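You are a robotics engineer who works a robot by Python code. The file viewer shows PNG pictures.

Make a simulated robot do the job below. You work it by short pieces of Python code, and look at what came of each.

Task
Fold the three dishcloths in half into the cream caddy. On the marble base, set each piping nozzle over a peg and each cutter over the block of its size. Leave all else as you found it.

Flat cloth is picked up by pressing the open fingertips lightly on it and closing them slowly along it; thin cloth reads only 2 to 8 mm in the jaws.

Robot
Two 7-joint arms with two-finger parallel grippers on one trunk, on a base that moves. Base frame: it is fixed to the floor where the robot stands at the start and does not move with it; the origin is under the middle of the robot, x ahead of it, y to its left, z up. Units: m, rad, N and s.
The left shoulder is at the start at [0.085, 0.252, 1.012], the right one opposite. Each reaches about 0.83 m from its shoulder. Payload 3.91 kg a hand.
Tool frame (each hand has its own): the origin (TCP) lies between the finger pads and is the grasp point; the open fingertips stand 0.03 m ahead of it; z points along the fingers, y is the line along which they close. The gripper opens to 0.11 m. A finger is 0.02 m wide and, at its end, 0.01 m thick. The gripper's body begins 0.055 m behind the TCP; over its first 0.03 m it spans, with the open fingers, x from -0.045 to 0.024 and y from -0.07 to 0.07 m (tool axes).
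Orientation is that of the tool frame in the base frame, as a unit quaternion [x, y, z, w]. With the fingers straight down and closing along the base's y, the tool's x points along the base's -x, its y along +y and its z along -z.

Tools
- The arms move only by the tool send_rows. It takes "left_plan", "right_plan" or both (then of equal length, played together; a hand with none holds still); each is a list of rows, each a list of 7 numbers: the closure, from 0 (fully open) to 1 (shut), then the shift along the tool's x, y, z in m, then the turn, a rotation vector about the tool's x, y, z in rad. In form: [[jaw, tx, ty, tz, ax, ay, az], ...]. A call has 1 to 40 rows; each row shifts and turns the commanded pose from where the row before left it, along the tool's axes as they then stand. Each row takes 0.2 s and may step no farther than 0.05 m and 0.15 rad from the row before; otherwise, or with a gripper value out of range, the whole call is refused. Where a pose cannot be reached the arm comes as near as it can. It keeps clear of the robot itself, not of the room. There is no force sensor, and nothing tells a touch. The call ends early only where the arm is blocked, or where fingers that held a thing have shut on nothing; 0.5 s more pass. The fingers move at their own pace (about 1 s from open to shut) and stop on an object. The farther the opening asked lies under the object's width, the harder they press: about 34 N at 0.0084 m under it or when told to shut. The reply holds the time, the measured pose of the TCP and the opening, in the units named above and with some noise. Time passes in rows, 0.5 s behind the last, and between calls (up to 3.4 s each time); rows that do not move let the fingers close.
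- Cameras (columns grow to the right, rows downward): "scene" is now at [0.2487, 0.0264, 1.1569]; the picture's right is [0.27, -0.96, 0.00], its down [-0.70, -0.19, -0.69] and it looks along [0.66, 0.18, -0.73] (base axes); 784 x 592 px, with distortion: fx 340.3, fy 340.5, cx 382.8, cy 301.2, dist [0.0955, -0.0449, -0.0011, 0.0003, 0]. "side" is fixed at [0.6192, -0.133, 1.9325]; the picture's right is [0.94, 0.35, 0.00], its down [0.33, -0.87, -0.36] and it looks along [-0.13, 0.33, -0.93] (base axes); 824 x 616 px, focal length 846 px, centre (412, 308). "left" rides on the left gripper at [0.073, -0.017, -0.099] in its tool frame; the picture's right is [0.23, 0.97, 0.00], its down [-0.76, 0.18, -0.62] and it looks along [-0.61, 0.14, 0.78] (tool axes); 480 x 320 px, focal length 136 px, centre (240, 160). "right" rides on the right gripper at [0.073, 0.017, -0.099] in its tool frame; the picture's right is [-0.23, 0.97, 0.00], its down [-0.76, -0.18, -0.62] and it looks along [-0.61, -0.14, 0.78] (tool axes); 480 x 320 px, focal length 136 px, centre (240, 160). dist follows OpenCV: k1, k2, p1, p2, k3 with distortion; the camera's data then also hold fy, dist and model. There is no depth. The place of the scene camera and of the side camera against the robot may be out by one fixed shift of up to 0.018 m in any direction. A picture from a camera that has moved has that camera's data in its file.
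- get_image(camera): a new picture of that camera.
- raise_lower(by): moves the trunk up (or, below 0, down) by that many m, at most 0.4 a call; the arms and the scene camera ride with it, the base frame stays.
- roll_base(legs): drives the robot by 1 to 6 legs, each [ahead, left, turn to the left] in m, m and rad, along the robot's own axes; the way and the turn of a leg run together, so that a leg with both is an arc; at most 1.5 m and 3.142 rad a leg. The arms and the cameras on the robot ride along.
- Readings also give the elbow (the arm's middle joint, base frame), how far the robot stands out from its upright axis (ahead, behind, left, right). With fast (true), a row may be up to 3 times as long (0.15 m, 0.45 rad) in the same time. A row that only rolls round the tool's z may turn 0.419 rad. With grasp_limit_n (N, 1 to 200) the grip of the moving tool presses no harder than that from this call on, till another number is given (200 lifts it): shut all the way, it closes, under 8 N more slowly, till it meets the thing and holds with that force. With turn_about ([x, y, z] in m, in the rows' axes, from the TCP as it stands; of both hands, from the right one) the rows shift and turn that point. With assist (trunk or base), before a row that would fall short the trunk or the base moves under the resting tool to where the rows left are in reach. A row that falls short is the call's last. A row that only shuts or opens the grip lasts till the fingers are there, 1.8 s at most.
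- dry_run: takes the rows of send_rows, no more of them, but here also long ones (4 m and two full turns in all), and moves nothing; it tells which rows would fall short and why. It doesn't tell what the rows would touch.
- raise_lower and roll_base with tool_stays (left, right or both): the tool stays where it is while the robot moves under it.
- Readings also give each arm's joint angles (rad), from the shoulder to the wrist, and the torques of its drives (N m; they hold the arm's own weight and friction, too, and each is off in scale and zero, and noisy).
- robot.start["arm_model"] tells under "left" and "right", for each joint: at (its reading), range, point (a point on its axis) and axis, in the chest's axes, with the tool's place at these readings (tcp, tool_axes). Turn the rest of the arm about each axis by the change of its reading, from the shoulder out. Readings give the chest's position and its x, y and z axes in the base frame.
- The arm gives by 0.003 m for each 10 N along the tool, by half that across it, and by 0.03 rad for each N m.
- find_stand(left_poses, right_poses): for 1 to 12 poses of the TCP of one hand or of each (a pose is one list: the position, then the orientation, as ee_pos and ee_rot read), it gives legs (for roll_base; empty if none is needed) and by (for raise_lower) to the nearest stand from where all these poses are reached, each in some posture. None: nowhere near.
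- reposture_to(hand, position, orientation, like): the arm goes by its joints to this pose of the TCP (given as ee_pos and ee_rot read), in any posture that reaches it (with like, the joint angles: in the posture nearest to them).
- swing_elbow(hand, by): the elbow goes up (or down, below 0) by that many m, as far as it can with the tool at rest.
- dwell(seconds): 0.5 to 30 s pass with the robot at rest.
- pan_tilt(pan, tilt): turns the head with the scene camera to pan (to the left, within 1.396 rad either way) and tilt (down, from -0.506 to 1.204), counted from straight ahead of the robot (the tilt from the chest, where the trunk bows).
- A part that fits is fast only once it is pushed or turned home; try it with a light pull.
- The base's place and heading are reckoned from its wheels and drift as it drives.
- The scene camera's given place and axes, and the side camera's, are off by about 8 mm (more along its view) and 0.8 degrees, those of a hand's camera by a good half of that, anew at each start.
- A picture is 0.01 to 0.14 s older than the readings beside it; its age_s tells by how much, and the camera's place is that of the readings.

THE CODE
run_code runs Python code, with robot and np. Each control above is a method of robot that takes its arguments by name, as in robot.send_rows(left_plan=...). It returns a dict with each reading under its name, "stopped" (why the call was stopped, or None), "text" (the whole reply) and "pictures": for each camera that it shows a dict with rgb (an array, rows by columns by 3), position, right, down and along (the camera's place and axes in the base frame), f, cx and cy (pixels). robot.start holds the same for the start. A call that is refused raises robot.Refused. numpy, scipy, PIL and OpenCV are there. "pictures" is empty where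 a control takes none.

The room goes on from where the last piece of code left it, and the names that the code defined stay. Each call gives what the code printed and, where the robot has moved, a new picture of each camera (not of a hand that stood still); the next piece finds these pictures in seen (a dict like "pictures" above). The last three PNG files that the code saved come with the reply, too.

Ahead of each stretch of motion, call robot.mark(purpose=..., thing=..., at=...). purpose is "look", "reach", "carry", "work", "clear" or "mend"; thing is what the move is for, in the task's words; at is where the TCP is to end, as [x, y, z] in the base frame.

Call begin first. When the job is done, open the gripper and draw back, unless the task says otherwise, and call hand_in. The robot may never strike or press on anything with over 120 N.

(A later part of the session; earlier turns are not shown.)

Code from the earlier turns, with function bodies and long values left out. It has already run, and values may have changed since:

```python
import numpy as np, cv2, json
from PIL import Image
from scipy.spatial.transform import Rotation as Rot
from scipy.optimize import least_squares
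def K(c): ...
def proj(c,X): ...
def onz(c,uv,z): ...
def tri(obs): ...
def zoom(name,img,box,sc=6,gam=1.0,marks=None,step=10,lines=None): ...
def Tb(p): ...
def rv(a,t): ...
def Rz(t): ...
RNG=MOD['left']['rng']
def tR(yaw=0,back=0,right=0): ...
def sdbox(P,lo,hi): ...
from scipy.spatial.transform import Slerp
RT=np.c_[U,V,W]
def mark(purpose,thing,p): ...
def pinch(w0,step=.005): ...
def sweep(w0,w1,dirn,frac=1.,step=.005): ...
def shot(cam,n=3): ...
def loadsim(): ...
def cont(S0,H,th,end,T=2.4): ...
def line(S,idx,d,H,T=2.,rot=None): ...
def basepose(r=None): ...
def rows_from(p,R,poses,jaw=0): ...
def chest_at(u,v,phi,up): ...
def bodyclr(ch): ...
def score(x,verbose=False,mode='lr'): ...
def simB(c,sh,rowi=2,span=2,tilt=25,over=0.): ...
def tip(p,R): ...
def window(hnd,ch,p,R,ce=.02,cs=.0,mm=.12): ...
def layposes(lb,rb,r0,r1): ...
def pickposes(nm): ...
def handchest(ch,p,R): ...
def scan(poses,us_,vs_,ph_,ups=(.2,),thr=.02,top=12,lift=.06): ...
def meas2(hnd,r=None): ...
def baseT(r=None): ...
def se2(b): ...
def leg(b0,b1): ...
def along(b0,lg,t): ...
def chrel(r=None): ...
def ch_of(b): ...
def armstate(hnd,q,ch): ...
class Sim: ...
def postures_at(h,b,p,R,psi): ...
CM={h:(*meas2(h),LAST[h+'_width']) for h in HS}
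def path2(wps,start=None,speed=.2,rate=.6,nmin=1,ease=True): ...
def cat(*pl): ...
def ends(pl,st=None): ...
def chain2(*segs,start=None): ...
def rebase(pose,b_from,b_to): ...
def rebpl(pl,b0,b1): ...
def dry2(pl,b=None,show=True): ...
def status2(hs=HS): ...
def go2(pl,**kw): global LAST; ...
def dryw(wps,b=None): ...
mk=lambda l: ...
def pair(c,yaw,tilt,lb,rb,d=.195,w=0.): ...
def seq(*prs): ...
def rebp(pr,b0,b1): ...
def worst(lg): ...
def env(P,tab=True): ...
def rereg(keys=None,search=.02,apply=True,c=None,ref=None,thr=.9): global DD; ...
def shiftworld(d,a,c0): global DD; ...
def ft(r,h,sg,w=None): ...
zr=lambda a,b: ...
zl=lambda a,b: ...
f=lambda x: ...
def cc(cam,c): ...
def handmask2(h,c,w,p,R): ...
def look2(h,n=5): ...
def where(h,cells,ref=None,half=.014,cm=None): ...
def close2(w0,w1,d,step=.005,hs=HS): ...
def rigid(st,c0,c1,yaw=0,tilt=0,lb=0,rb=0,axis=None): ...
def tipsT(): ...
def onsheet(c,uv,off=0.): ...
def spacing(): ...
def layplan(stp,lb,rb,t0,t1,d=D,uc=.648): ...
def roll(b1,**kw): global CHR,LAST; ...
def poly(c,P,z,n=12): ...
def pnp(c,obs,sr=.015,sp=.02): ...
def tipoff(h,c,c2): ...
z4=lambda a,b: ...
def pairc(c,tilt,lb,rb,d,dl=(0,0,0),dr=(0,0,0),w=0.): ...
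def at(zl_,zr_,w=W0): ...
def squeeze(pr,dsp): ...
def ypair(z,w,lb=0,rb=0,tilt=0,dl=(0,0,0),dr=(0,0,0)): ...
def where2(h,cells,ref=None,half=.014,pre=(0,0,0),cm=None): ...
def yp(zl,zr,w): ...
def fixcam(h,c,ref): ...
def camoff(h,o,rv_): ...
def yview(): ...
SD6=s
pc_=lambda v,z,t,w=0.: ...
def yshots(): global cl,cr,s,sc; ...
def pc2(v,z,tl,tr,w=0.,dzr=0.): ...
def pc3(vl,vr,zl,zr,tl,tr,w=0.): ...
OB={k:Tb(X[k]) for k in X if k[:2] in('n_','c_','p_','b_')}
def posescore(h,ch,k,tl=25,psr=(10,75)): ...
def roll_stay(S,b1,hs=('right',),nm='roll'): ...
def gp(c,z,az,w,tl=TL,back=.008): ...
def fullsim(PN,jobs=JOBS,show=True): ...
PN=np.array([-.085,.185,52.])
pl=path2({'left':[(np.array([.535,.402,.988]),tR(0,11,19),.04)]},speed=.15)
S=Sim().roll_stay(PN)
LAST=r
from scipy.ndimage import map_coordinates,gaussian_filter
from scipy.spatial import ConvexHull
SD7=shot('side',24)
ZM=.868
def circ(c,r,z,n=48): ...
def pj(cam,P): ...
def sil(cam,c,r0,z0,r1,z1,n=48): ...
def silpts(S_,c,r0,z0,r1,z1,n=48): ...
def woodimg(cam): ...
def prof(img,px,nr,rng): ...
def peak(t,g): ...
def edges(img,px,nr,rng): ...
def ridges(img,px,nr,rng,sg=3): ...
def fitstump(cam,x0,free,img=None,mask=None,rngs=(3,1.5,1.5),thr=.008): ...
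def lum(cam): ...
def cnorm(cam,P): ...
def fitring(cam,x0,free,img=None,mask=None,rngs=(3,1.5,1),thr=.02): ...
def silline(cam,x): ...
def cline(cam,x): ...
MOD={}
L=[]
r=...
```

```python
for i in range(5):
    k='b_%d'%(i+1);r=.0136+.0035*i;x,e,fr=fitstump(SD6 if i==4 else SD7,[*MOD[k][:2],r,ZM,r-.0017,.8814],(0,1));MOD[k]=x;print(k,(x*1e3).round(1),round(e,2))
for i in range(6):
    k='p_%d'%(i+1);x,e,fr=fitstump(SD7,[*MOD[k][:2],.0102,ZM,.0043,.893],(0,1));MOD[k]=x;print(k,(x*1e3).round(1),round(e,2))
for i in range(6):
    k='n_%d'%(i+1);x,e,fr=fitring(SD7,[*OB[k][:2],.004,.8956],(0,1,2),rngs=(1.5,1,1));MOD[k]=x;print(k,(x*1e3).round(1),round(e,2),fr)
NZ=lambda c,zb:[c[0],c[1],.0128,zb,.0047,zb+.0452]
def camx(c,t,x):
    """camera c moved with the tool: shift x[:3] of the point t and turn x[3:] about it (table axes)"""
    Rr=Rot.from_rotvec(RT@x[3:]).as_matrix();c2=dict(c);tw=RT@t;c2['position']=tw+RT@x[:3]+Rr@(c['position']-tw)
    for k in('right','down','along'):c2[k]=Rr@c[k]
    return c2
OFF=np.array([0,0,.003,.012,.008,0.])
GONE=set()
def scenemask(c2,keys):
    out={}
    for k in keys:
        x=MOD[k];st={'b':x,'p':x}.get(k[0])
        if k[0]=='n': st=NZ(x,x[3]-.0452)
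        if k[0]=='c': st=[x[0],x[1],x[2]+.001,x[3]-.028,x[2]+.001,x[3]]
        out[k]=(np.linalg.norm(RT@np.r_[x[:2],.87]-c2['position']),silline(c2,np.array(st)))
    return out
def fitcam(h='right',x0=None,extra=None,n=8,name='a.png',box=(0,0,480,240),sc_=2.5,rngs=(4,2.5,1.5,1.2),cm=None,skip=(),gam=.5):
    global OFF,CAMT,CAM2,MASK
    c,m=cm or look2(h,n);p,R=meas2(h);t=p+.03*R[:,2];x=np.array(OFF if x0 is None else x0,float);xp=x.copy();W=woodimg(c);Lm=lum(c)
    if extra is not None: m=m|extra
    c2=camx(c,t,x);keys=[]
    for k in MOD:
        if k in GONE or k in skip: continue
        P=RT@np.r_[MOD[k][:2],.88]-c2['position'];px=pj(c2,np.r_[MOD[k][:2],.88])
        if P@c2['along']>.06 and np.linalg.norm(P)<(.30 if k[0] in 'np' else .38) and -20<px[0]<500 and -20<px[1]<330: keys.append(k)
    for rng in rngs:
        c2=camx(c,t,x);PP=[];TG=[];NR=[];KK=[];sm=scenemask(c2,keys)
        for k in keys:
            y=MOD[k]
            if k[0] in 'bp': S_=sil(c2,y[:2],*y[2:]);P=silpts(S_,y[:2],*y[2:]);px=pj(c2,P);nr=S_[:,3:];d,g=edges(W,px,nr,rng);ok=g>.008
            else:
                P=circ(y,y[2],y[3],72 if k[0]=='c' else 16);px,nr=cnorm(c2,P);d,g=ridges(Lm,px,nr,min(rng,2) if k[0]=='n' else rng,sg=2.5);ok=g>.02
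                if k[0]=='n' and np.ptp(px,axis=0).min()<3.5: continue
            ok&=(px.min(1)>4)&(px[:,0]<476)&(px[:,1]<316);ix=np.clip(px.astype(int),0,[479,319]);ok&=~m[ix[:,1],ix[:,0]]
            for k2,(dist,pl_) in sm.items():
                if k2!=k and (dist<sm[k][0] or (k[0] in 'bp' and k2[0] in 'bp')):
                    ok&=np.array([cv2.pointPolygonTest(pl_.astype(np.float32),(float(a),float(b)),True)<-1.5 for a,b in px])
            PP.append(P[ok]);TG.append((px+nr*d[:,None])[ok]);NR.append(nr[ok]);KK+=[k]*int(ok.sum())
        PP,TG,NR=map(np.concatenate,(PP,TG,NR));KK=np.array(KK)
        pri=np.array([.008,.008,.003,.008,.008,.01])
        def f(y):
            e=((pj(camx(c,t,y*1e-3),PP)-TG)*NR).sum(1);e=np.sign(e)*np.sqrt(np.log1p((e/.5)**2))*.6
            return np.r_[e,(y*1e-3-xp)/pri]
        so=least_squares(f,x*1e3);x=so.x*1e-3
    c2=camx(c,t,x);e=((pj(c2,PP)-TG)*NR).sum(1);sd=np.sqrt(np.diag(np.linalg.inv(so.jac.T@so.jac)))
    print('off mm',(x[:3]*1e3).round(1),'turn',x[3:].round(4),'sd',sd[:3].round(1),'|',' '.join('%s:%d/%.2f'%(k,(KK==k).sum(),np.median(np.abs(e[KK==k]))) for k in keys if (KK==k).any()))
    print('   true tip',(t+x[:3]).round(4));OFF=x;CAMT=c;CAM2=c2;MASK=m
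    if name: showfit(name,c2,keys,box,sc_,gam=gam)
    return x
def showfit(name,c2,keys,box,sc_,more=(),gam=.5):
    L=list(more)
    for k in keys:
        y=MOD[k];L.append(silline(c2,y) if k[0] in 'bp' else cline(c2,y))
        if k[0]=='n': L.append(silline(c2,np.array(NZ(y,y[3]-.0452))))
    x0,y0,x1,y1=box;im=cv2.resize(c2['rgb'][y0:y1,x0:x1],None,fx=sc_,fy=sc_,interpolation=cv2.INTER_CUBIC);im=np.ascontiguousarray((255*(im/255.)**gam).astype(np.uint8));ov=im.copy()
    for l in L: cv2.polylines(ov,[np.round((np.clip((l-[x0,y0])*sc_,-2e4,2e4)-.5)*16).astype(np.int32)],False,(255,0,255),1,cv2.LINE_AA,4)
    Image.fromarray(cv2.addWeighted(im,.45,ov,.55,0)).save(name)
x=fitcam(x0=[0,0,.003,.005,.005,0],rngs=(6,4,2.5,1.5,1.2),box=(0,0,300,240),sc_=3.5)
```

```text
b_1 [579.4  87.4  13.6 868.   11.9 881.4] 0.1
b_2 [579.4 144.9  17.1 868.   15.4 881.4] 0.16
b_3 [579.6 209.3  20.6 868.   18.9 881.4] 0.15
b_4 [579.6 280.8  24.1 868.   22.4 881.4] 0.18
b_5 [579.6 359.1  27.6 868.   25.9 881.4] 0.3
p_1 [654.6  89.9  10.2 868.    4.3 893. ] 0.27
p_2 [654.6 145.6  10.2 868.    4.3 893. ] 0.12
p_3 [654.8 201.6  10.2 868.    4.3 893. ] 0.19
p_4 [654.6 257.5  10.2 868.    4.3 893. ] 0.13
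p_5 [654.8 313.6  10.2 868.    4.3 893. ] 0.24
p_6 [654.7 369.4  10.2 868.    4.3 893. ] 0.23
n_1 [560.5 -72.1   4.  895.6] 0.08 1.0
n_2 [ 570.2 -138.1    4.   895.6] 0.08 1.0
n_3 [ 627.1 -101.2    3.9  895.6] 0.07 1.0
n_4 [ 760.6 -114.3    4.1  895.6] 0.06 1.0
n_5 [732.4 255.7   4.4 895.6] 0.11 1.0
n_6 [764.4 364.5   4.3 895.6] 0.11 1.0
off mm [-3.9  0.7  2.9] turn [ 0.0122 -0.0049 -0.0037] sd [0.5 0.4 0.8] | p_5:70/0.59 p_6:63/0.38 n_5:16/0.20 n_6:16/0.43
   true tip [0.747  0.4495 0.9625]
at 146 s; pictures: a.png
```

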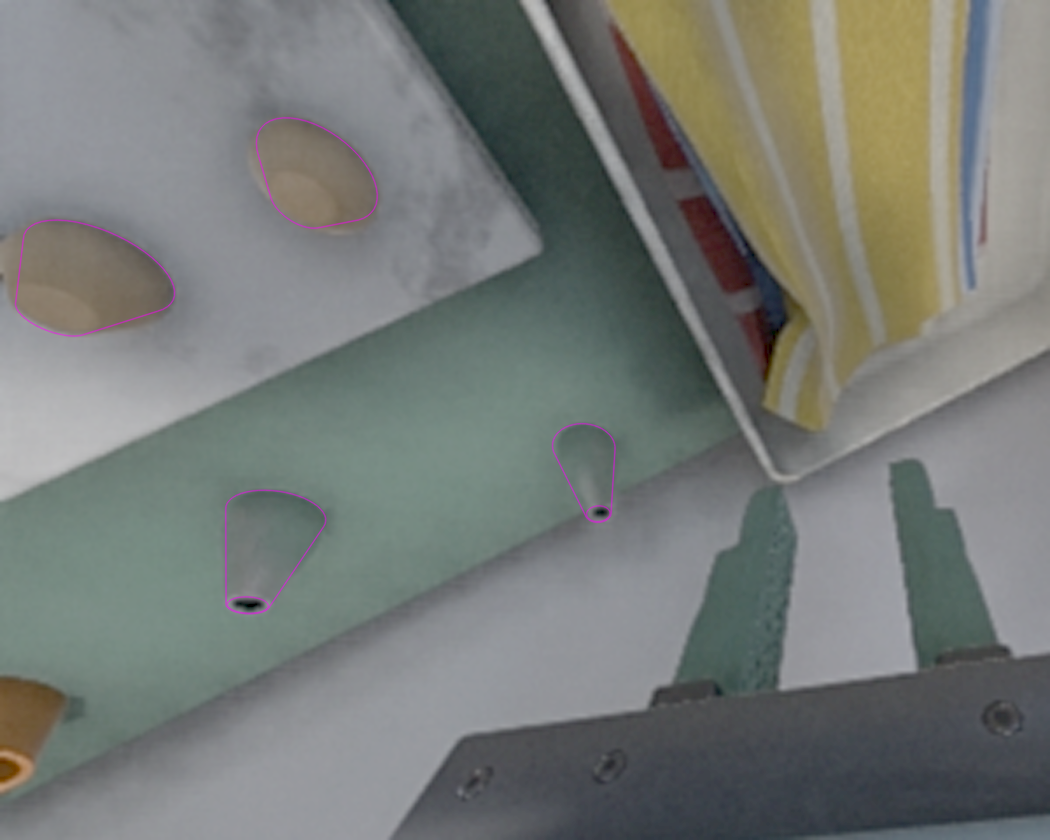

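```python
def cmd(ps,off=None):
    off=OFF if off is None else off;p,R,w=ps;R2=Rot.from_rotvec(-off[3:]).as_matrix()@R;return (p+.03*R[:,2]-off[:3]-.03*R2[:,2],R2,w)
def uncmd(ps,off=None):
    off=OFF if off is None else off;p,R,w=ps;R2=Rot.from_rotvec(off[3:]).as_matrix()@R;return (p+.03*R[:,2]+off[:3]-.03*R2[:,2],R2,w)
def handpts(w):
    P=[]
    for sy in(-1,1):
        for z in np.arange(.03,-.056,-.004):
            th=.010 if z>.018 else np.interp(z,[-.055,.018],[.022,.0145])
            for x in(-.0105,-.005,0,.005,.0105):
                for t in(0,th/2,th): P.append([x,sy*(w/2+t),z])
    for x in(-.045,-.02,0,.024):
        for y in np.linspace(-.07,.07,15): P+=[[x if abs(y)<.025 else max(x,-.024),y,-.055],[x if abs(y)<.025 else max(x,-.024),y,-.085]]
    for x,z in((.075,-.085),(.1,-.105),(.05,-.1)):
        for y in(-.005,.017,.04): P.append([x,y,z])
    return np.array(P)
def stumpof(k):
    x=MOD[k]
    if k[0]=='n': return np.array(NZ(x,x[3]-.0452))
    if k[0]=='c': return np.array([x[0],x[1],x[2]+.001,x[3]-.028,x[2]+.001,x[3]])
    return x
def sdst(P,y):
    r=np.hypot(P[:,0]-y[0],P[:,1]-y[1])-np.interp(P[:,2],[y[3],y[5]],[y[2],y[4]]);h=P[:,2]-y[5]
    return np.hypot(np.maximum(r,0),np.maximum(h,0))+np.minimum(np.maximum(r,h),0)
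def fine(poses,skip=(),held=None,show=True,true=False):
    """least gaps of the hand (and of the held thing) to the things on the table"""
    D={}
    for ps in poses:
        p,R,w=ps if true else uncmd(ps);P=p+handpts(w)@R.T
        if held is not None: P=np.r_[P,p+held@R.T]
        for k in MOD:
            if k not in skip and k not in GONE: D[k]=min(D.get(k,9),sdst(P,stumpof(k)).min())
        D['marble']=min(D.get('marble',9),sdbox(P,[.538,.054,.8],[.687,.402,ZM]).min());D['table']=min(D.get('table',9),P[:,2].min()-.8505)
        D['caddy']=min(D.get('caddy',9),sdbox(P,[.507,.431,.8],[.797,.611,.90]).min());D['wall']=min(D.get('wall',9),.806-P[:,0].max());D['fridge']=min(D.get('fridge',9),P[:,1].min()+.318)
    if show: print('   gaps mm',{k:round(float(v)*1e3,1) for k,v in sorted(D.items(),key=lambda kv:kv[1])[:5]})
    return D
def dense(pl,st=None):
    a=[(st or CM)['right']]+pl['right'];out=[]
    for x,y in zip(a,a[1:]):
        sl=Slerp([0,1],Rot.from_matrix([x[1],y[1]]))
        for t in(.33,.67,1): out.append((x[0]*(1-t)+y[0]*t,sl(t).as_matrix(),x[2]*(1-t)+y[2]*t))
    return out
def chk(pl,skip=(),held=None):
    S=Sim().rows(pl,'');lg=S.last;Q=np.array([x['right']['q'] for x in lg]);mm=np.minimum(Q-RNG[:,0],RNG[:,1]-Q).min(0)
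    a=min(x['right']['ce'] for x in lg)
    print('   %d rows; arm %.3f hand %.3f chest %.3f gap %.3f lim %.2f(j%d) err %.3f'%(len(lg),a,min(x['right']['ch'] for x in lg),min(x['right']['cs'] for x in lg),min(x['gap'] for x in lg),mm.min(),mm.argmin()+1,max(x['err'] for x in lg)),'q',Q[-1].round(2),'E',lg[-1]['right']['E'].round(3))
    D=fine(dense(pl),skip,held);t=dry2(pl,show=False)
    if 'every row is in reach' not in t: print(t[:500])
    return a>.025 and 'every row is in reach' in t,D
RP=lambda *w,**kw:path2({'right':list(w)},**kw)
k='n_6'
pl=RP(cmd(gp(MOD[k]+[-.003,.02,0,0],.945,3,.044)),cmd(gp(MOD[k],.915,0,.044)),speed=.12,rate=.6)
pd=RP(cmd(gp(MOD[k],.8625,0,.044)),start=ends(pl),speed=.08)
chk(cat(pl,pd))
```

```text
Traceback (most recent call last):
  File "code132", line 54, in <module>
    chk(cat(pl,pd))
    ~~~^^^^^^^^^^^^
  File "code132", line 44, in chk
    S=Sim().rows(pl,'');lg=S.last;Q=np.array([x['right']['q'] for x in lg]);mm=np.minimum(Q-RNG[:,0],RNG[:,1]-Q).min(0)
  File "code46", line 52, in rows
    pp,RR,P,Ax=fk(h,q);e=np.r_[pc-pp,Rot.from_matrix(Rc@RR.T).as_rotvec()]
               ~~^^^^^
  File "code9", line 18, in fk
    m=MOD[hnd];R=np.eye(3);t=np.zeros(3);P=[];Ax=[]
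      ~~~^^^^^
KeyError: 'right'
at 146 s; pictures: none, as the robot has not moved
```

```python
import types,builtins
def gl(f):
    out=set();st=[f.__code__]
    while st:
        c=st.pop();out|=set(c.co_names);st+=[x for x in c.co_consts if isinstance(x,types.CodeType)]
    return out
use={}
for n,f in list(globals().items()):
    fs=[f] if isinstance(f,types.FunctionType) else ([v for v in f.__dict__.values() if isinstance(v,types.FunctionType)] if n=='Sim' else [])
    for f in fs:
        fn=f.__code__.co_filename
        if fn.startswith('code') and int(fn[4:])<95:
            for g in gl(f):
                if g in globals(): use.setdefault(g,[]).append(n)
for g in sorted(use):
    v=globals()[g]
    if isinstance(v,types.FunctionType):
        fn=v.__code__.co_filename
        if fn.startswith('code') and int(fn[4:])>=95: print('FUNC overwritten',g,fn,use[g])
    elif not isinstance(v,(types.ModuleType,type)): print(g,type(v).__name__,use[g][:5])
```

```text
A dict ['unpack']
CHR tuple ['ch_of', 'roll']
CM dict ['path2', 'ends', 'chain2', 'dry2', 'status2']
CMD dict ['path', 'torows', 'status', 'go', 'pinch']
DD ndarray ['cc', 'meas', 'chT', 'told2T', 'T2told']
FO list ['res2']
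FR list ['f']
HANDP ndarray ['evalarm', 'predict', 'handchest', 'armstate']
HR ndarray ['armstate']
HS tuple ['Sim', 'Sim', 'Sim', 'seq', 'worst']
HSPH ndarray ['armstate']
KEY list ['rep2']
LAST dict ['meas', 'chT', 'predict', 'status', 'go']
LOG list ['go', 'go2']
MIR ndarray ['ik_all']
MOD dict ['fk']
NP int ['unpack']
NQ int ['unpack2', 'res2']
OBS list ['add']
PSI ndarray ['ik_all']
R0 ndarray ['ik_all', 'tR', 'tA']
REF dict ['localize', 'rereg']
RL ndarray ['ftip']
RL_ ndarray ['at']
RNG ndarray ['margin', 'predict', 'Sim']
RR_ ndarray ['at']
RT ndarray ['B', 'Tb', 'ortho', 'meas', 'chT']
T ndarray ['proj', 'ortho', 'chest', 'ik_all', 'clr']
TH float64 ['baseT']
U ndarray ['patch']
V ndarray ['patch']
VIEWS dict ['unpack2']
X dict ['rereg']
XR ndarray ['cc']
XS ndarray ['cc', 'ft']
YL ndarray ['ypair']
YR ndarray ['ypair']
b ndarray ['Sim', 'Sim', 'Sim', 'Sim', 'Sim']
byv dict ['res2']
c_ ndarray ['ray', 'proj', 'ortho', 'ik_all', 'localize']
fb PchipInterpolator ['chest_at']
full dict ['ortho', 'ik_all', 'poly']
fx PchipInterpolator ['chest_at']
fz PchipInterpolator ['chest_at']
groups list ['unpack', 'unpack2']
h str ['simB']
n str ['simB']
names list ['unpack']
names2 list ['unpack2']
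pL ndarray ['ftip']
q ndarray ['Sim', 'Sim', 'Sim', 'Sim', 'Sim']
robot Robot ['grab', 'dry', 'go', 'mark', 'dry2']
x ndarray ['localize', 'cont', 'rereg', 'pnp']
at 146 s; pictures: none, as the robot has not moved
```

```python
ARMM={}
for hnd in('left','right'):
    m=robot.start['arm_model'][hnd]; ax=np.array(m['axis']);ax/=np.linalg.norm(ax,axis=1,keepdims=True)
    uu,_,vv=np.linalg.svd(np.array(m['tool_axes']).T)
    ARMM[hnd]=dict(at=np.array(m['at']),rng=np.array(m['range']),pt=np.array(m['point']),ax=ax,tcp=np.array(m['tcp']),R=uu@vv)
def fk(hnd,q):
    m=ARMM[hnd];R=np.eye(3);t=np.zeros(3);P=[];Ax=[]
    for i in range(7):
        P.append(R@m['pt'][i]+t);Ax.append(R@m['ax'][i])
        Ri=rv(m['ax'][i],q[i]-m['at'][i]); t=t+R@(m['pt'][i]-Ri@m['pt'][i]); R=R@Ri
    return R@m['tcp']+t,R@m['R'],np.array(P),np.array(Ax)
print(Sim().pose('right')[0].round(4),meas2('right')[0].round(4))
k='n_6'
pl=RP(cmd(gp(MOD[k]+[-.003,.02,0,0],.945,3,.044)),cmd(gp(MOD[k],.915,0,.044)),speed=.12,rate=.6)
pd=RP(cmd(gp(MOD[k],.8625,0,.044)),start=ends(pl),speed=.08)
chk(cat(pl,pd))
```

```text
[0.7419 0.4384 0.9863] [0.7407 0.4391 0.9861]
   11 rows; arm 0.078 hand 0.030 chest 0.072 gap 0.148 lim 0.18(j4) err 0.001 q [ 1.56  0.48 -1.24  0.22 -2.12  1.02 -2.4 ] E [0.421 0.214 1.134]
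   gaps mm {'table': 7.6, 'n_6': 11.0, 'caddy': 26.4, 'wall': 28.7, 'p_6': 42.5}
at 146 s; pictures: scene, side
```

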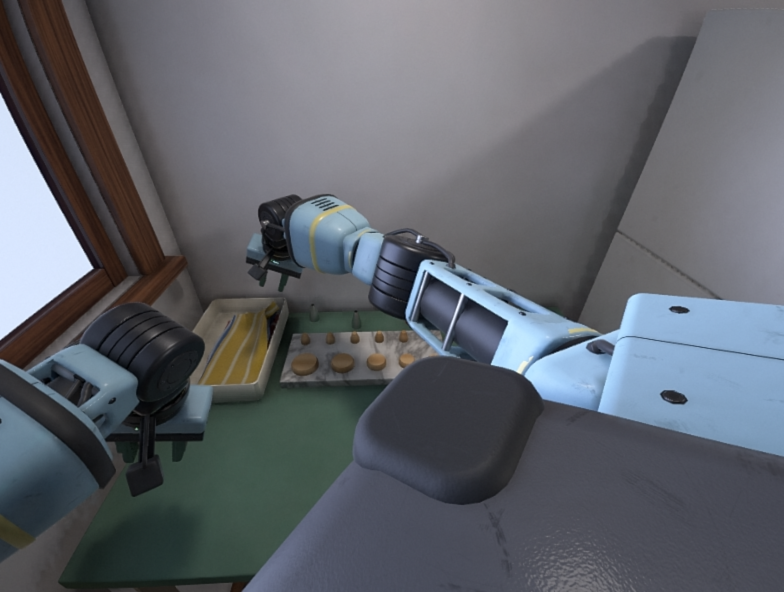

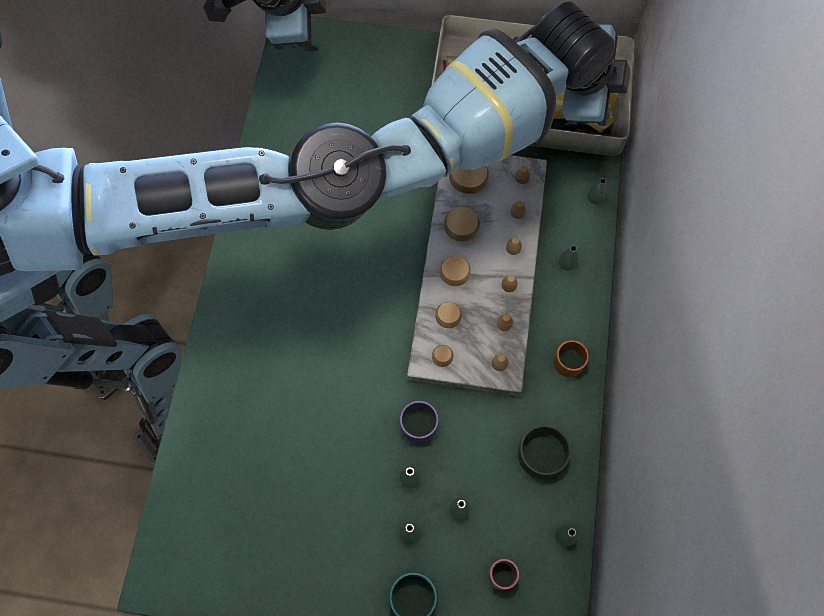

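```python
k='n_6';AZ=14;TLk=30
pl=RP(cmd(gp(MOD[k]+[-.003,.02,0,0],.945,AZ+6,.044,TLk-1)),cmd(gp(MOD[k],.915,AZ,.044,TLk)),speed=.12,rate=.6)
pd=RP(cmd(gp(MOD[k],.8625,AZ,.044,TLk)),start=ends(pl),speed=.08)
ok,D=chk(cat(pl,pd));assert ok and min(D.values())>.004
mark('reach','piping nozzle',pd['right'][-1][0]);go2(pl)
x=fitcam(box=(60,0,420,220),sc_=3)
```

```text
12 rows; arm 0.081 hand 0.033 chest 0.089 gap 0.193 lim 0.50(j7) err 0.000 q [ 1.46  0.72 -1.25  0.69 -2.16  0.97 -2.4 ] E [0.447 0.134 1.12 ]
   gaps mm {'table': 6.8, 'n_6': 10.9, 'wall': 21.1, 'caddy': 27.4, 'p_6': 33.7}
t 147.5 stopped None base [-0.081  0.186 51.862] chest z 1.2233
  right p [0.7571 0.3614 0.9378] err [-0.7  0.1 -0.4] [-0.001 -0.003 -0.   ] w 0.0442 q [1.525, 0.791, -1.251, 0.829, -2.161, 1.08, -2.367] E [0.456 0.117 1.142]
off mm [-4.6  1.1  2.8] turn [ 0.0117 -0.0049 -0.004 ] sd [1.2 0.9 0.9] | n_5:16/0.19 n_6:3/0.12
   true tip [0.7669 0.3659 0.9146]
at 147 s; pictures: scene, right, side, a.png
```

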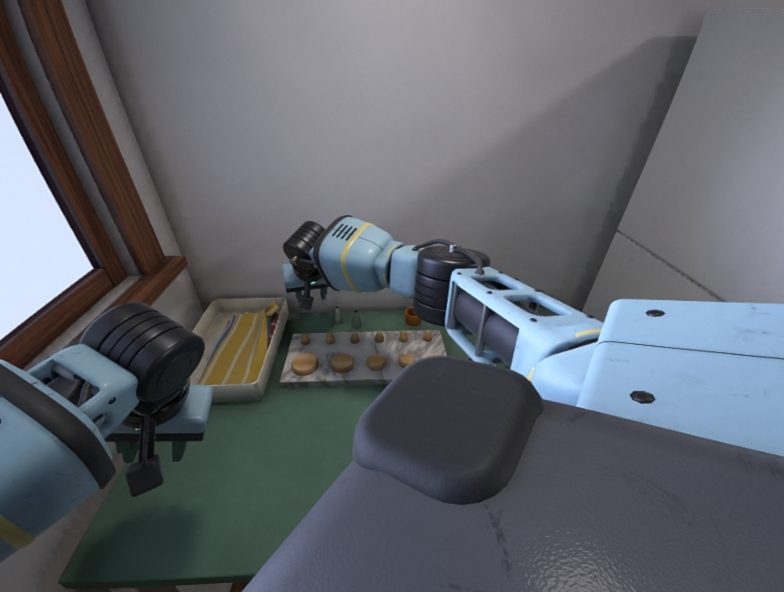

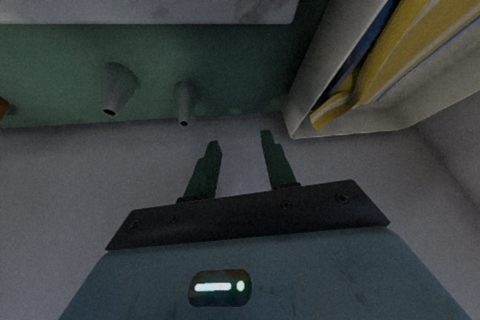

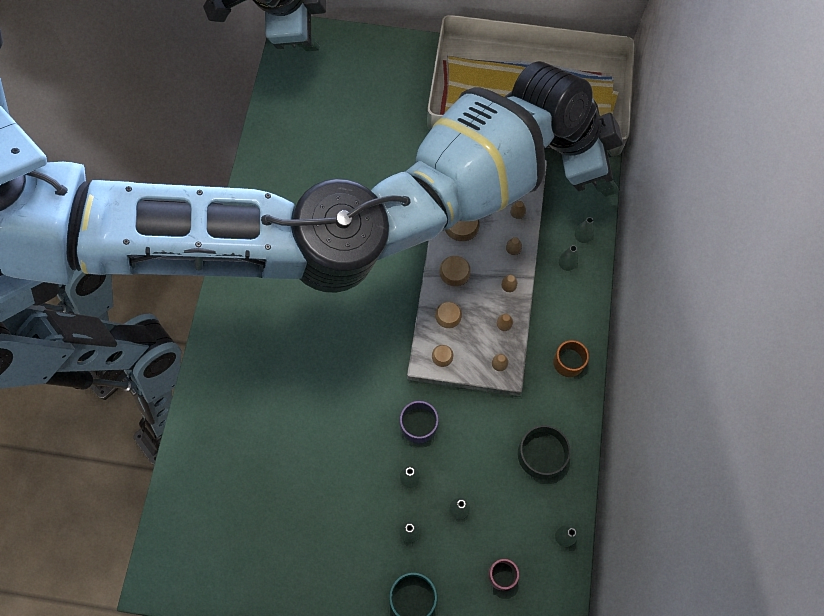

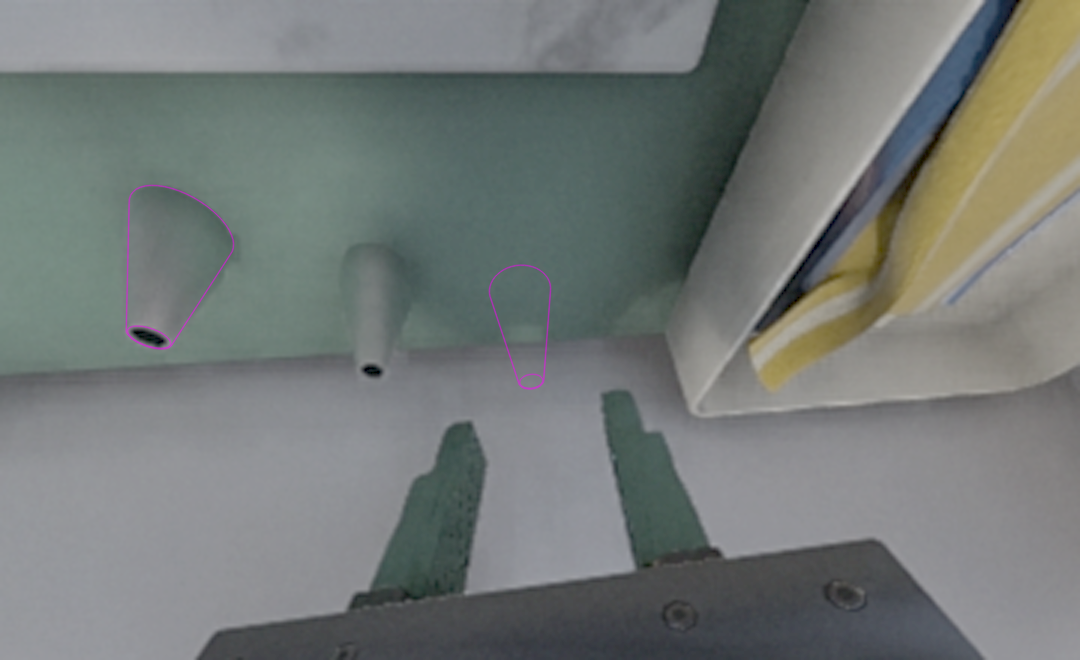

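```python
for p,R,w in pl['right']: print((p+.03*R[:,2]+OFF[:3]).round(3),round(w,3))
print(LAST['text'][:200])
def survey(show=True):
    global SS
    SS=shot('side',12);o=[]
    for k in MOD:
        if k in GONE: continue
        y=MOD[k]
        try:
            x,e,fr=fitstump(SS,y,(0,1)) if k[0] in 'bp' else fitring(SS,y,(0,1),rngs=(1.5,1,1) if k[0]=='n' else (3,1.5,1))
            o.append('%s %s %.2f/%.1f'%(k,((x-y)[:2]*1e3).round(1),e,fr))
        except Exception as ex: o.append(k+' -')
    if show: print(' | '.join(o))
survey()
zoom('a.png',SS['rgb'],(540,170,640,290),8,.6)
P,e=tri([(SS,(590.5,220.5)),(CAM2,(60+372/3,370/3))]);print(Tb(P).round(4),e)
```

```text
[0.75  0.441 0.962] 0.033
[0.754 0.426 0.96 ] 0.038
[0.758 0.412 0.956] 0.041
[0.762 0.398 0.95 ] 0.043
[0.765 0.384 0.943] 0.044
[0.767 0.371 0.924] 0.044
[0.768 0.366 0.915] 0.044
time_s: 147.5
left_ee_pos: [0.2385, 0.5433, 0.988]
left_ee_rot: [-0.159, 0.969, 0.177, 0.062]
left_width: 0.0406
left_joint angles: [1.682, -0.255, -1.496, 1.098, 0.981, -1.634, 0.583]
left_joint torq
numpy/_core/fromnumeric.py:3860: RuntimeWarning: Mean of empty slice.
  return _methods._mean(a, axis=axis, dtype=dtype,
numpy/_core/_methods.py:144: RuntimeWarning: invalid value encountered in scalar divide
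  ret = ret.dtype.type(ret / rcount)
b_1 [-0.  0.] 0.12/1.0 | b_2 [-0.   0.1] 0.14/1.0 | b_3 [ 0.2 -0.1] 0.18/1.0 | b_4 [-0.1  0.2] 0.09/0.6 | b_5 [0. 0.] nan/0.0 | p_1 [0.1 0. ] 0.30/1.0 | p_2 [-0. -0.] 0.14/1.0 | p_3 [0.  0.3] 0.17/1.0 | p_4 [ 0.1 -0.2] 0.21/1.0 | p_5 [-0.1  0.1] 0.20/1.0 | p_6 [0. 0.] nan/0.0 | c_pk [-0. -0.] 0.06/1.0 | c_or [-0.  0.] 0.05/1.0 | c_pu [-0. -0.] 0.04/1.0 | c_te [-0. -0.] 0.09/0.7 | c_bk [0. 0.] 0.07/1.0 | n_1 [-0.  0.] 0.09/1.0 | n_2 [0. 0.] 0.08/1.0 | n_3 [0. 0.] 0.07/1.0 | n_4 [-0. -0.] 0.06/1.0 | n_5 [-0. -0.] 0.12/1.0 | n_6 [-0.8 -1.9] 0.21/0.6
[0.7548 0.3064 0.8906] [array([ 1.7, -1.6]), array([-2.6, -2.2])]
at 147 s; pictures: a.png
```

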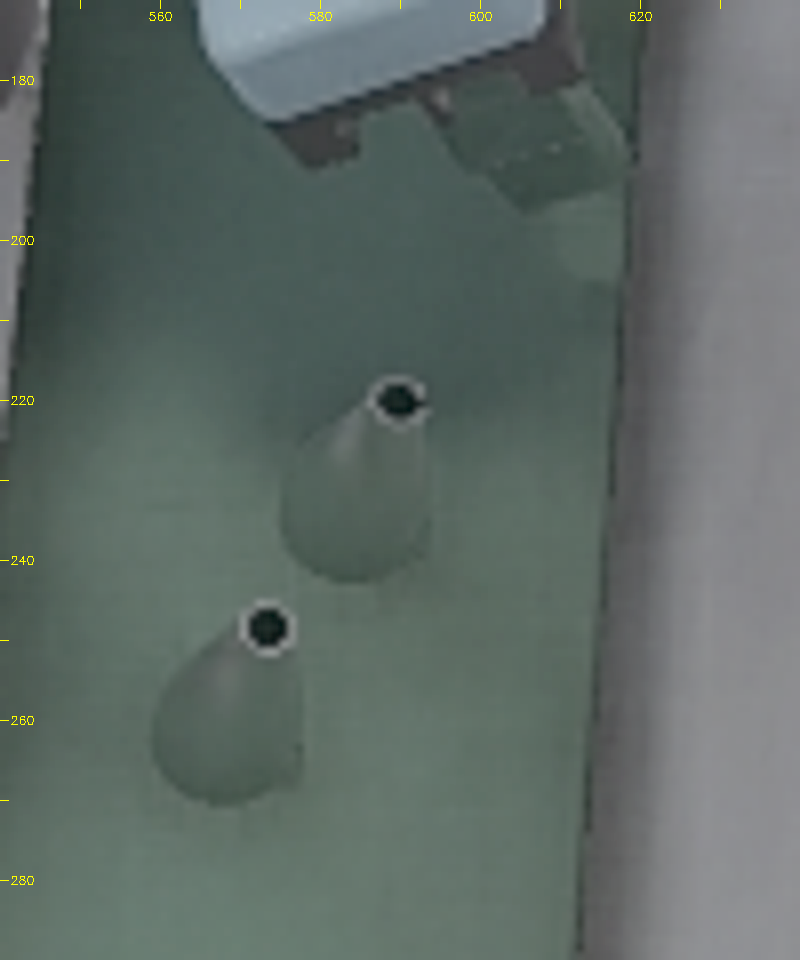

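```python
import warnings;warnings.filterwarnings('ignore')
c_=Tb(onz(SS,(589.8,220),.8956));x,e,fr=fitring(SS,[c_[0],c_[1],.0043,.8956],(0,1),rngs=(1.5,1,1));MOD['n_6']=x;print(x,e,fr)
x=fitcam(box=(40,0,340,180),sc_=3.5,rngs=(4,4,2.5,1.5,1.2))
k='n_6'
for AZ in (14,5,0,-8):
  for w0 in(.04,):
    print(AZ,w0)
    pl=RP(cmd(gp(MOD[k],.915,AZ,w0,TLk)),cmd(gp(MOD[k],.8625,AZ,w0,TLk)),speed=.1);chk(pl)
```

```text
[0.75087086 0.30121669 0.0043     0.8956    ] 0.07020851401273769 1.0
off mm [-7.7  4.4  5.6] turn [ 0.0093 -0.0043 -0.0043] sd [1.6 1.2 1.2] | n_5:16/0.09 n_6:10/0.26
   true tip [0.7639 0.3692 0.9173]
14 0.04
   8 rows; arm 0.094 hand 0.036 chest 0.108 gap 0.232 lim 0.65(j7) err 0.000 q [ 1.37  0.97 -1.26  1.03 -2.15  0.97 -2.29] E [0.457 0.049 1.124]
   gaps mm {'n_5': -0.8, 'table': 6.7, 'n_6': 8.9, 'wall': 25.7, 'p_4': 35.4}
5 0.04
   7 rows; arm 0.095 hand 0.037 chest 0.108 gap 0.232 lim 0.65(j5) err 0.000 q [ 1.38  0.93 -1.27  1.   -2.22  1.04 -2.11] E [0.457 0.063 1.123]
   gaps mm {'n_5': 0.7, 'table': 6.7, 'n_6': 8.9, 'wall': 26.0, 'p_5': 37.3}
0 0.04
   7 rows; arm 0.095 hand 0.037 chest 0.107 gap 0.230 lim 0.62(j5) err 0.000 q [ 1.4   0.9  -1.27  0.97 -2.24  1.08 -2.02] E [0.456 0.072 1.122]
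   gaps mm {'n_5': 2.1, 'table': 6.8, 'n_6': 8.9, 'wall': 26.2, 'p_5': 36.7}
-8 0.04
   7 rows; arm 0.095 hand 0.037 chest 0.107 gap 0.229 lim 0.59(j5) err 0.000 q [ 1.41  0.85 -1.28  0.91 -2.28  1.15 -1.9 ] E [0.455 0.089 1.12 ]
   gaps mm {'n_5': 3.5, 'table': 6.7, 'n_6': 8.9, 'wall': 26.4, 'p_6': 35.2}
at 147 s; pictures: scene, side, a.png
```

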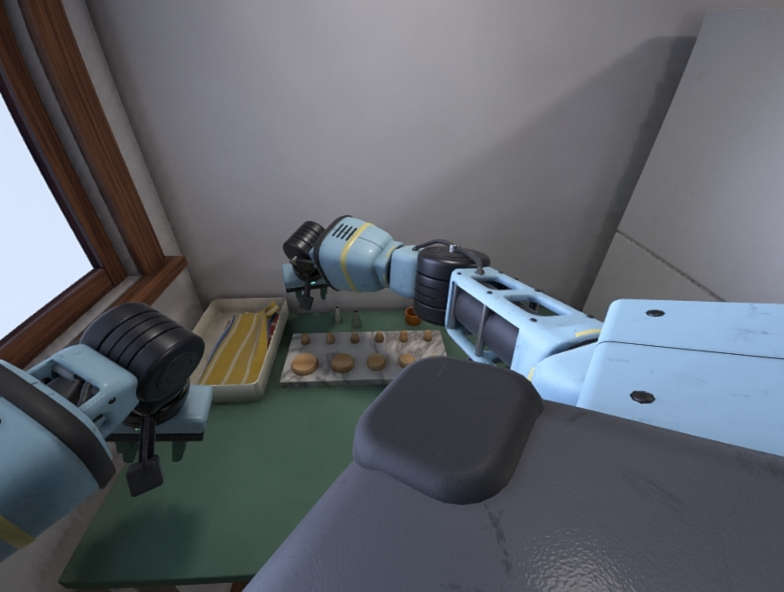

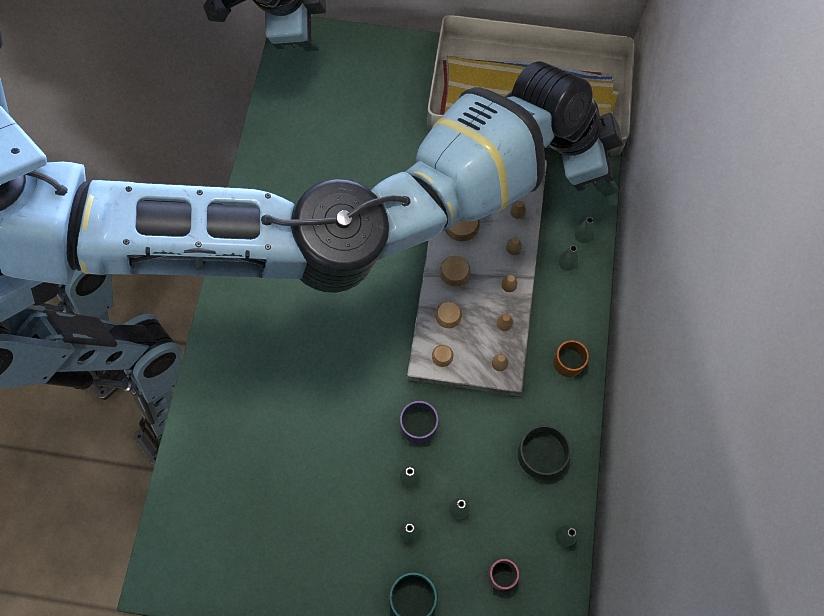

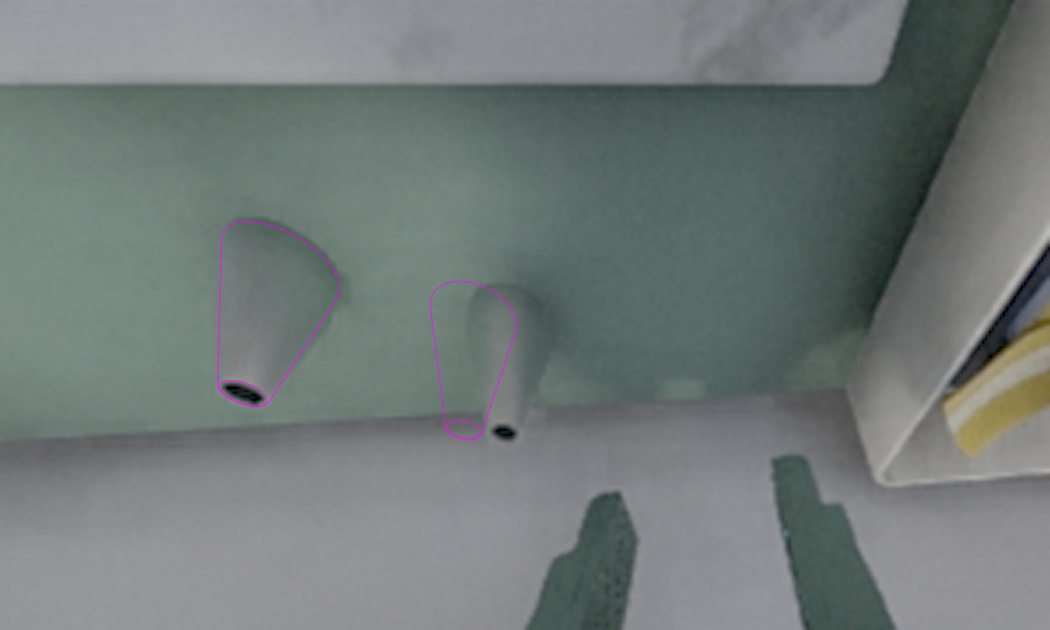

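```python
OFF=np.array([-.0046,.0011,.0028,.0117,-.0049,-.004])
for cam in('right','side','scene'):
    r=robot.get_image(camera=cam);print(cam,{k_:v for k_,v in r['pictures'][cam].items() if k_ in('age_s',)},r.get('time_s'),r['text'][:160].replace('\n',' '))
LAST=robot.dwell(seconds=1.0);print(LAST['time_s'])
SS=shot('side',10);zoom('b.png',SS['rgb'],(540,170,640,290),8,.6)
c,m=look2('right',8);p,R=meas2('right');c2=camx(c,p+.03*R[:,2],OFF);showfit('a.png',c2,['n_5','n_6'],(40,0,340,180),3.5)
```

```text
right {'age_s': 0.101} None taken
side {'age_s': 0.077} None taken
scene {'age_s': 0.081} None taken
148.5
at 148 s; pictures: scene, side, b.png, a.png
```

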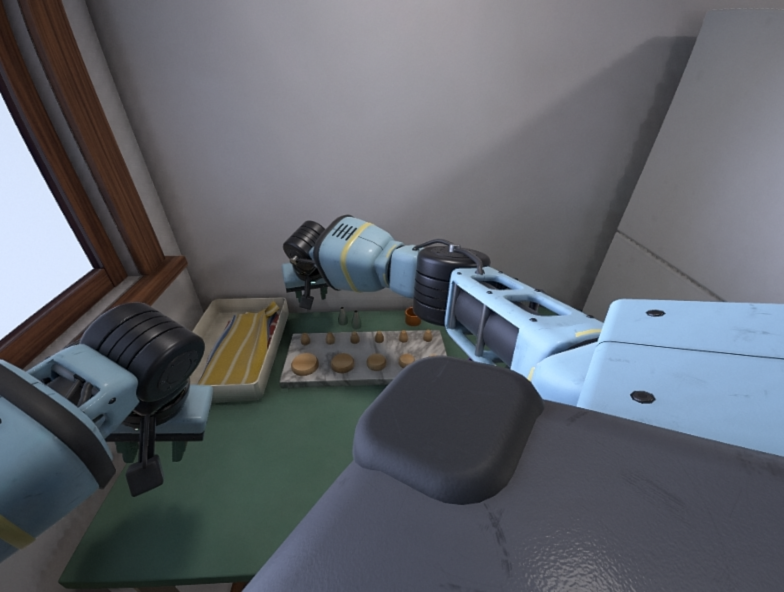

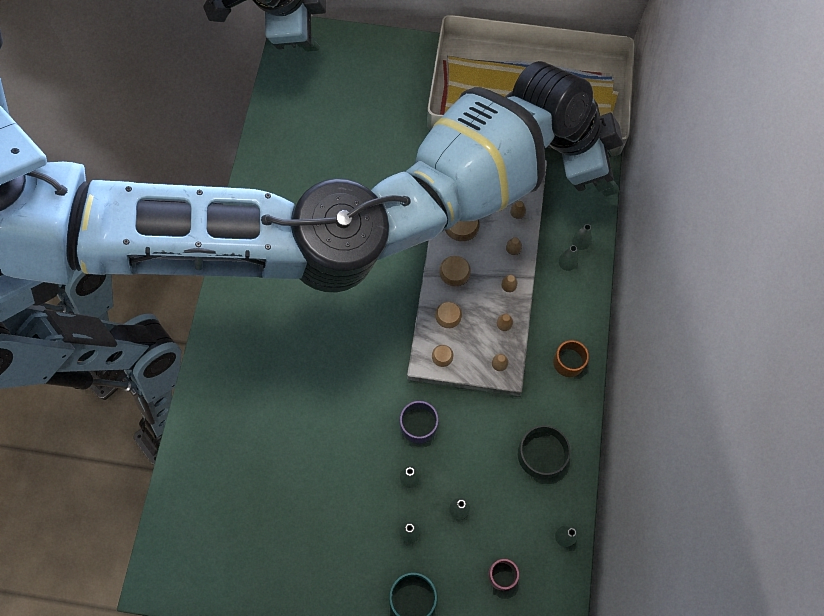

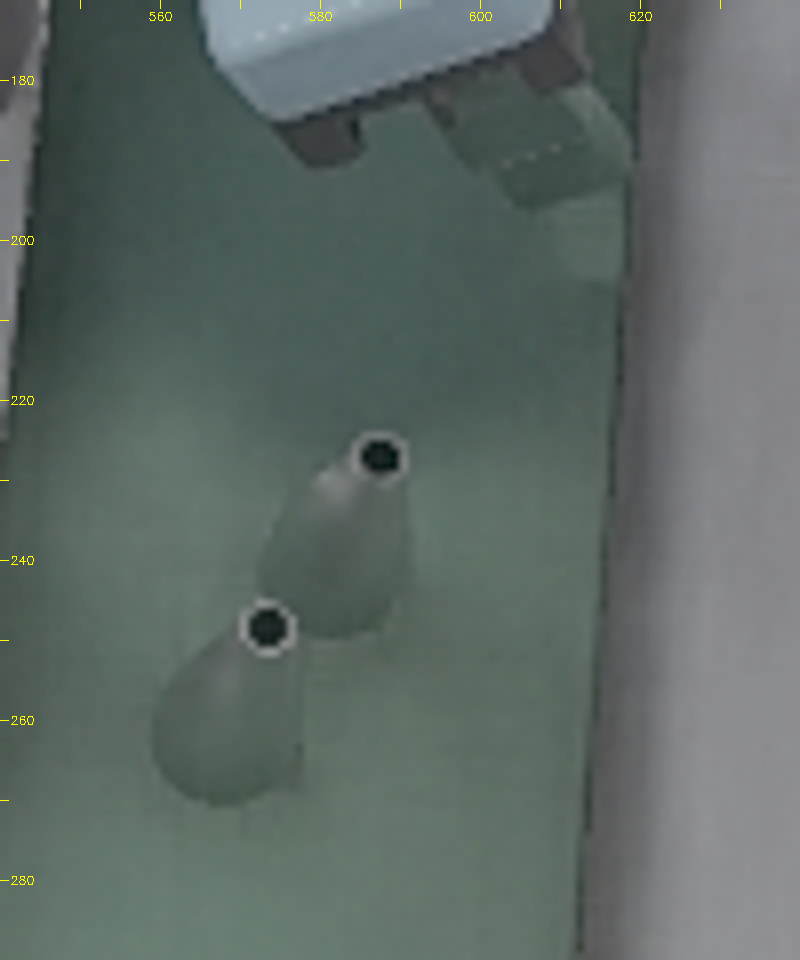

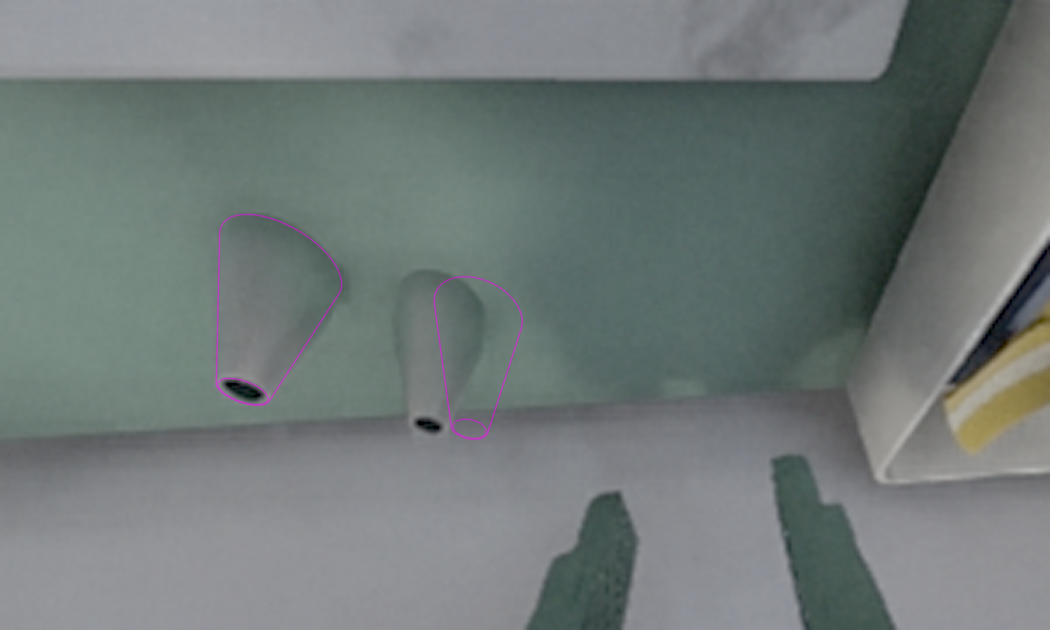

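```python
c_=Tb(onz(SS,(587.5,227),.8956));x,e,fr=fitring(SS,[c_[0],c_[1],.0043,.8956],(0,1),rngs=(1.5,1,1));MOD['n_6']=x;print(x,e,fr)
x=fitcam(box=(40,0,340,180),sc_=3.5)
for k in('n_5','n_6'):
  for AZ in (20,30,40,50):
    print(k,AZ)
    pl=RP(cmd(gp(MOD[k]+[0,.02,0,0],.922,AZ-5,.04,TLk)),cmd(gp(MOD[k],.912,AZ,.04,TLk)),cmd(gp(MOD[k],.8625,AZ,.04,TLk)),speed=.1);chk(pl)
```

```text
[0.74856532 0.29015984 0.0043     0.8956    ] 0.07836392830617811 1.0
off mm [-3.8 -0.   2.3] turn [ 0.0122 -0.0052 -0.0038] sd [1.4 0.9 1.2] | n_5:16/0.22 n_6:16/0.16
   true tip [0.768  0.365  0.9145]
n_5 20
   10 rows; arm 0.098 hand 0.040 chest 0.107 gap 0.228 lim 0.67(j7) err 0.000 q [ 1.31  1.15 -1.28  1.26 -2.11  0.92 -2.31] E [ 0.454 -0.011  1.139]
   gaps mm {'n_6': 4.4, 'table': 6.8, 'n_5': 8.9, 'marble': 19.8, 'wall': 23.1}
n_5 30
   10 rows; arm 0.097 hand 0.039 chest 0.108 gap 0.230 lim 0.43(j7) err 0.000 q [ 1.29  1.18 -1.26  1.25 -1.99  0.84 -2.57] E [ 0.452 -0.019  1.141]
   gaps mm {'table': 6.8, 'n_6': 8.6, 'n_5': 8.9, 'marble': 16.0, 'wall': 22.9}
n_5 40
   10 rows; arm 0.096 hand 0.039 chest 0.108 gap 0.231 lim 0.14(j7) err 0.000 q [ 1.27  1.19 -1.24  1.21 -1.84  0.79 -2.86] E [ 0.451 -0.023  1.142]
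   gaps mm {'table': 6.8, 'n_5': 8.9, 'n_6': 12.2, 'marble': 12.9, 'wall': 22.7}
n_5 50
   10 rows; arm 0.089 hand 0.035 chest 0.109 gap 0.233 lim -0.19(j7) err 0.000 q [ 1.25  1.19 -1.21  1.15 -1.67  0.78 -3.19] E [ 0.451 -0.023  1.14 ]
   gaps mm {'table': 6.8, 'n_5': 8.9, 'marble': 10.7, 'n_6': 16.2, 'wall': 22.5}
right hand would fall short: row 7 (row 7: joint 7 at its end (1 is at the shoulder); short by 0.015 m and 0.052 rad; another posture of the arm reaches the last pose; with assist the robot looks for a place from which the rows are in reach)
n_6 20
   8 rows; arm 0.096 hand 0.038 chest 0.107 gap 0.229 lim 0.61(j7) err 0.000 q [ 1.35  1.03 -1.26  1.1  -2.1   0.93 -2.39] E [0.457 0.031 1.129]
   gaps mm {'n_5': -2.7, 'table': 6.8, 'n_6': 8.9, 'wall': 22.6, 'marble': 33.8}
n_6 30
   8 rows; arm 0.095 hand 0.038 chest 0.108 gap 0.231 lim 0.36(j7) err 0.000 q [ 1.33  1.05 -1.24  1.08 -1.99  0.87 -2.64] E [0.457 0.022 1.13 ]
   gaps mm {'n_5': -0.2, 'table': 6.8, 'n_6': 8.9, 'wall': 22.3, 'marble': 30.1}
n_6 40
   8 rows; arm 0.086 hand 0.029 chest 0.108 gap 0.233 lim 0.07(j7) err 0.000 q [ 1.32  1.06 -1.21  1.05 -1.85  0.83 -2.93] E [0.456 0.018 1.129]
   gaps mm {'n_5': 3.7, 'table': 6.8, 'n_6': 8.9, 'wall': 21.9, 'marble': 27.3}
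n_6 50
   10 rows; arm 0.072 hand 0.019 chest 0.106 gap 0.229 lim -0.25(j7) err 0.000 q [ 1.3   1.05 -1.17  0.98 -1.69  0.83 -3.25] E [0.456 0.019 1.127]
   gaps mm {'table': 6.8, 'n_5': 8.8, 'n_6': 8.9, 'wall': 15.2, 'marble': 25.3}
right hand would fall short: row 6, 7, 9 (row 6: joint 7 at its end (1 is at the shoulder); short by 0.008 m and 0.035 rad; another posture of the arm reaches the last pose; with assist the robot looks for a place from which the rows are in reach)
at 148 s; pictures: scene, side, a.png
```

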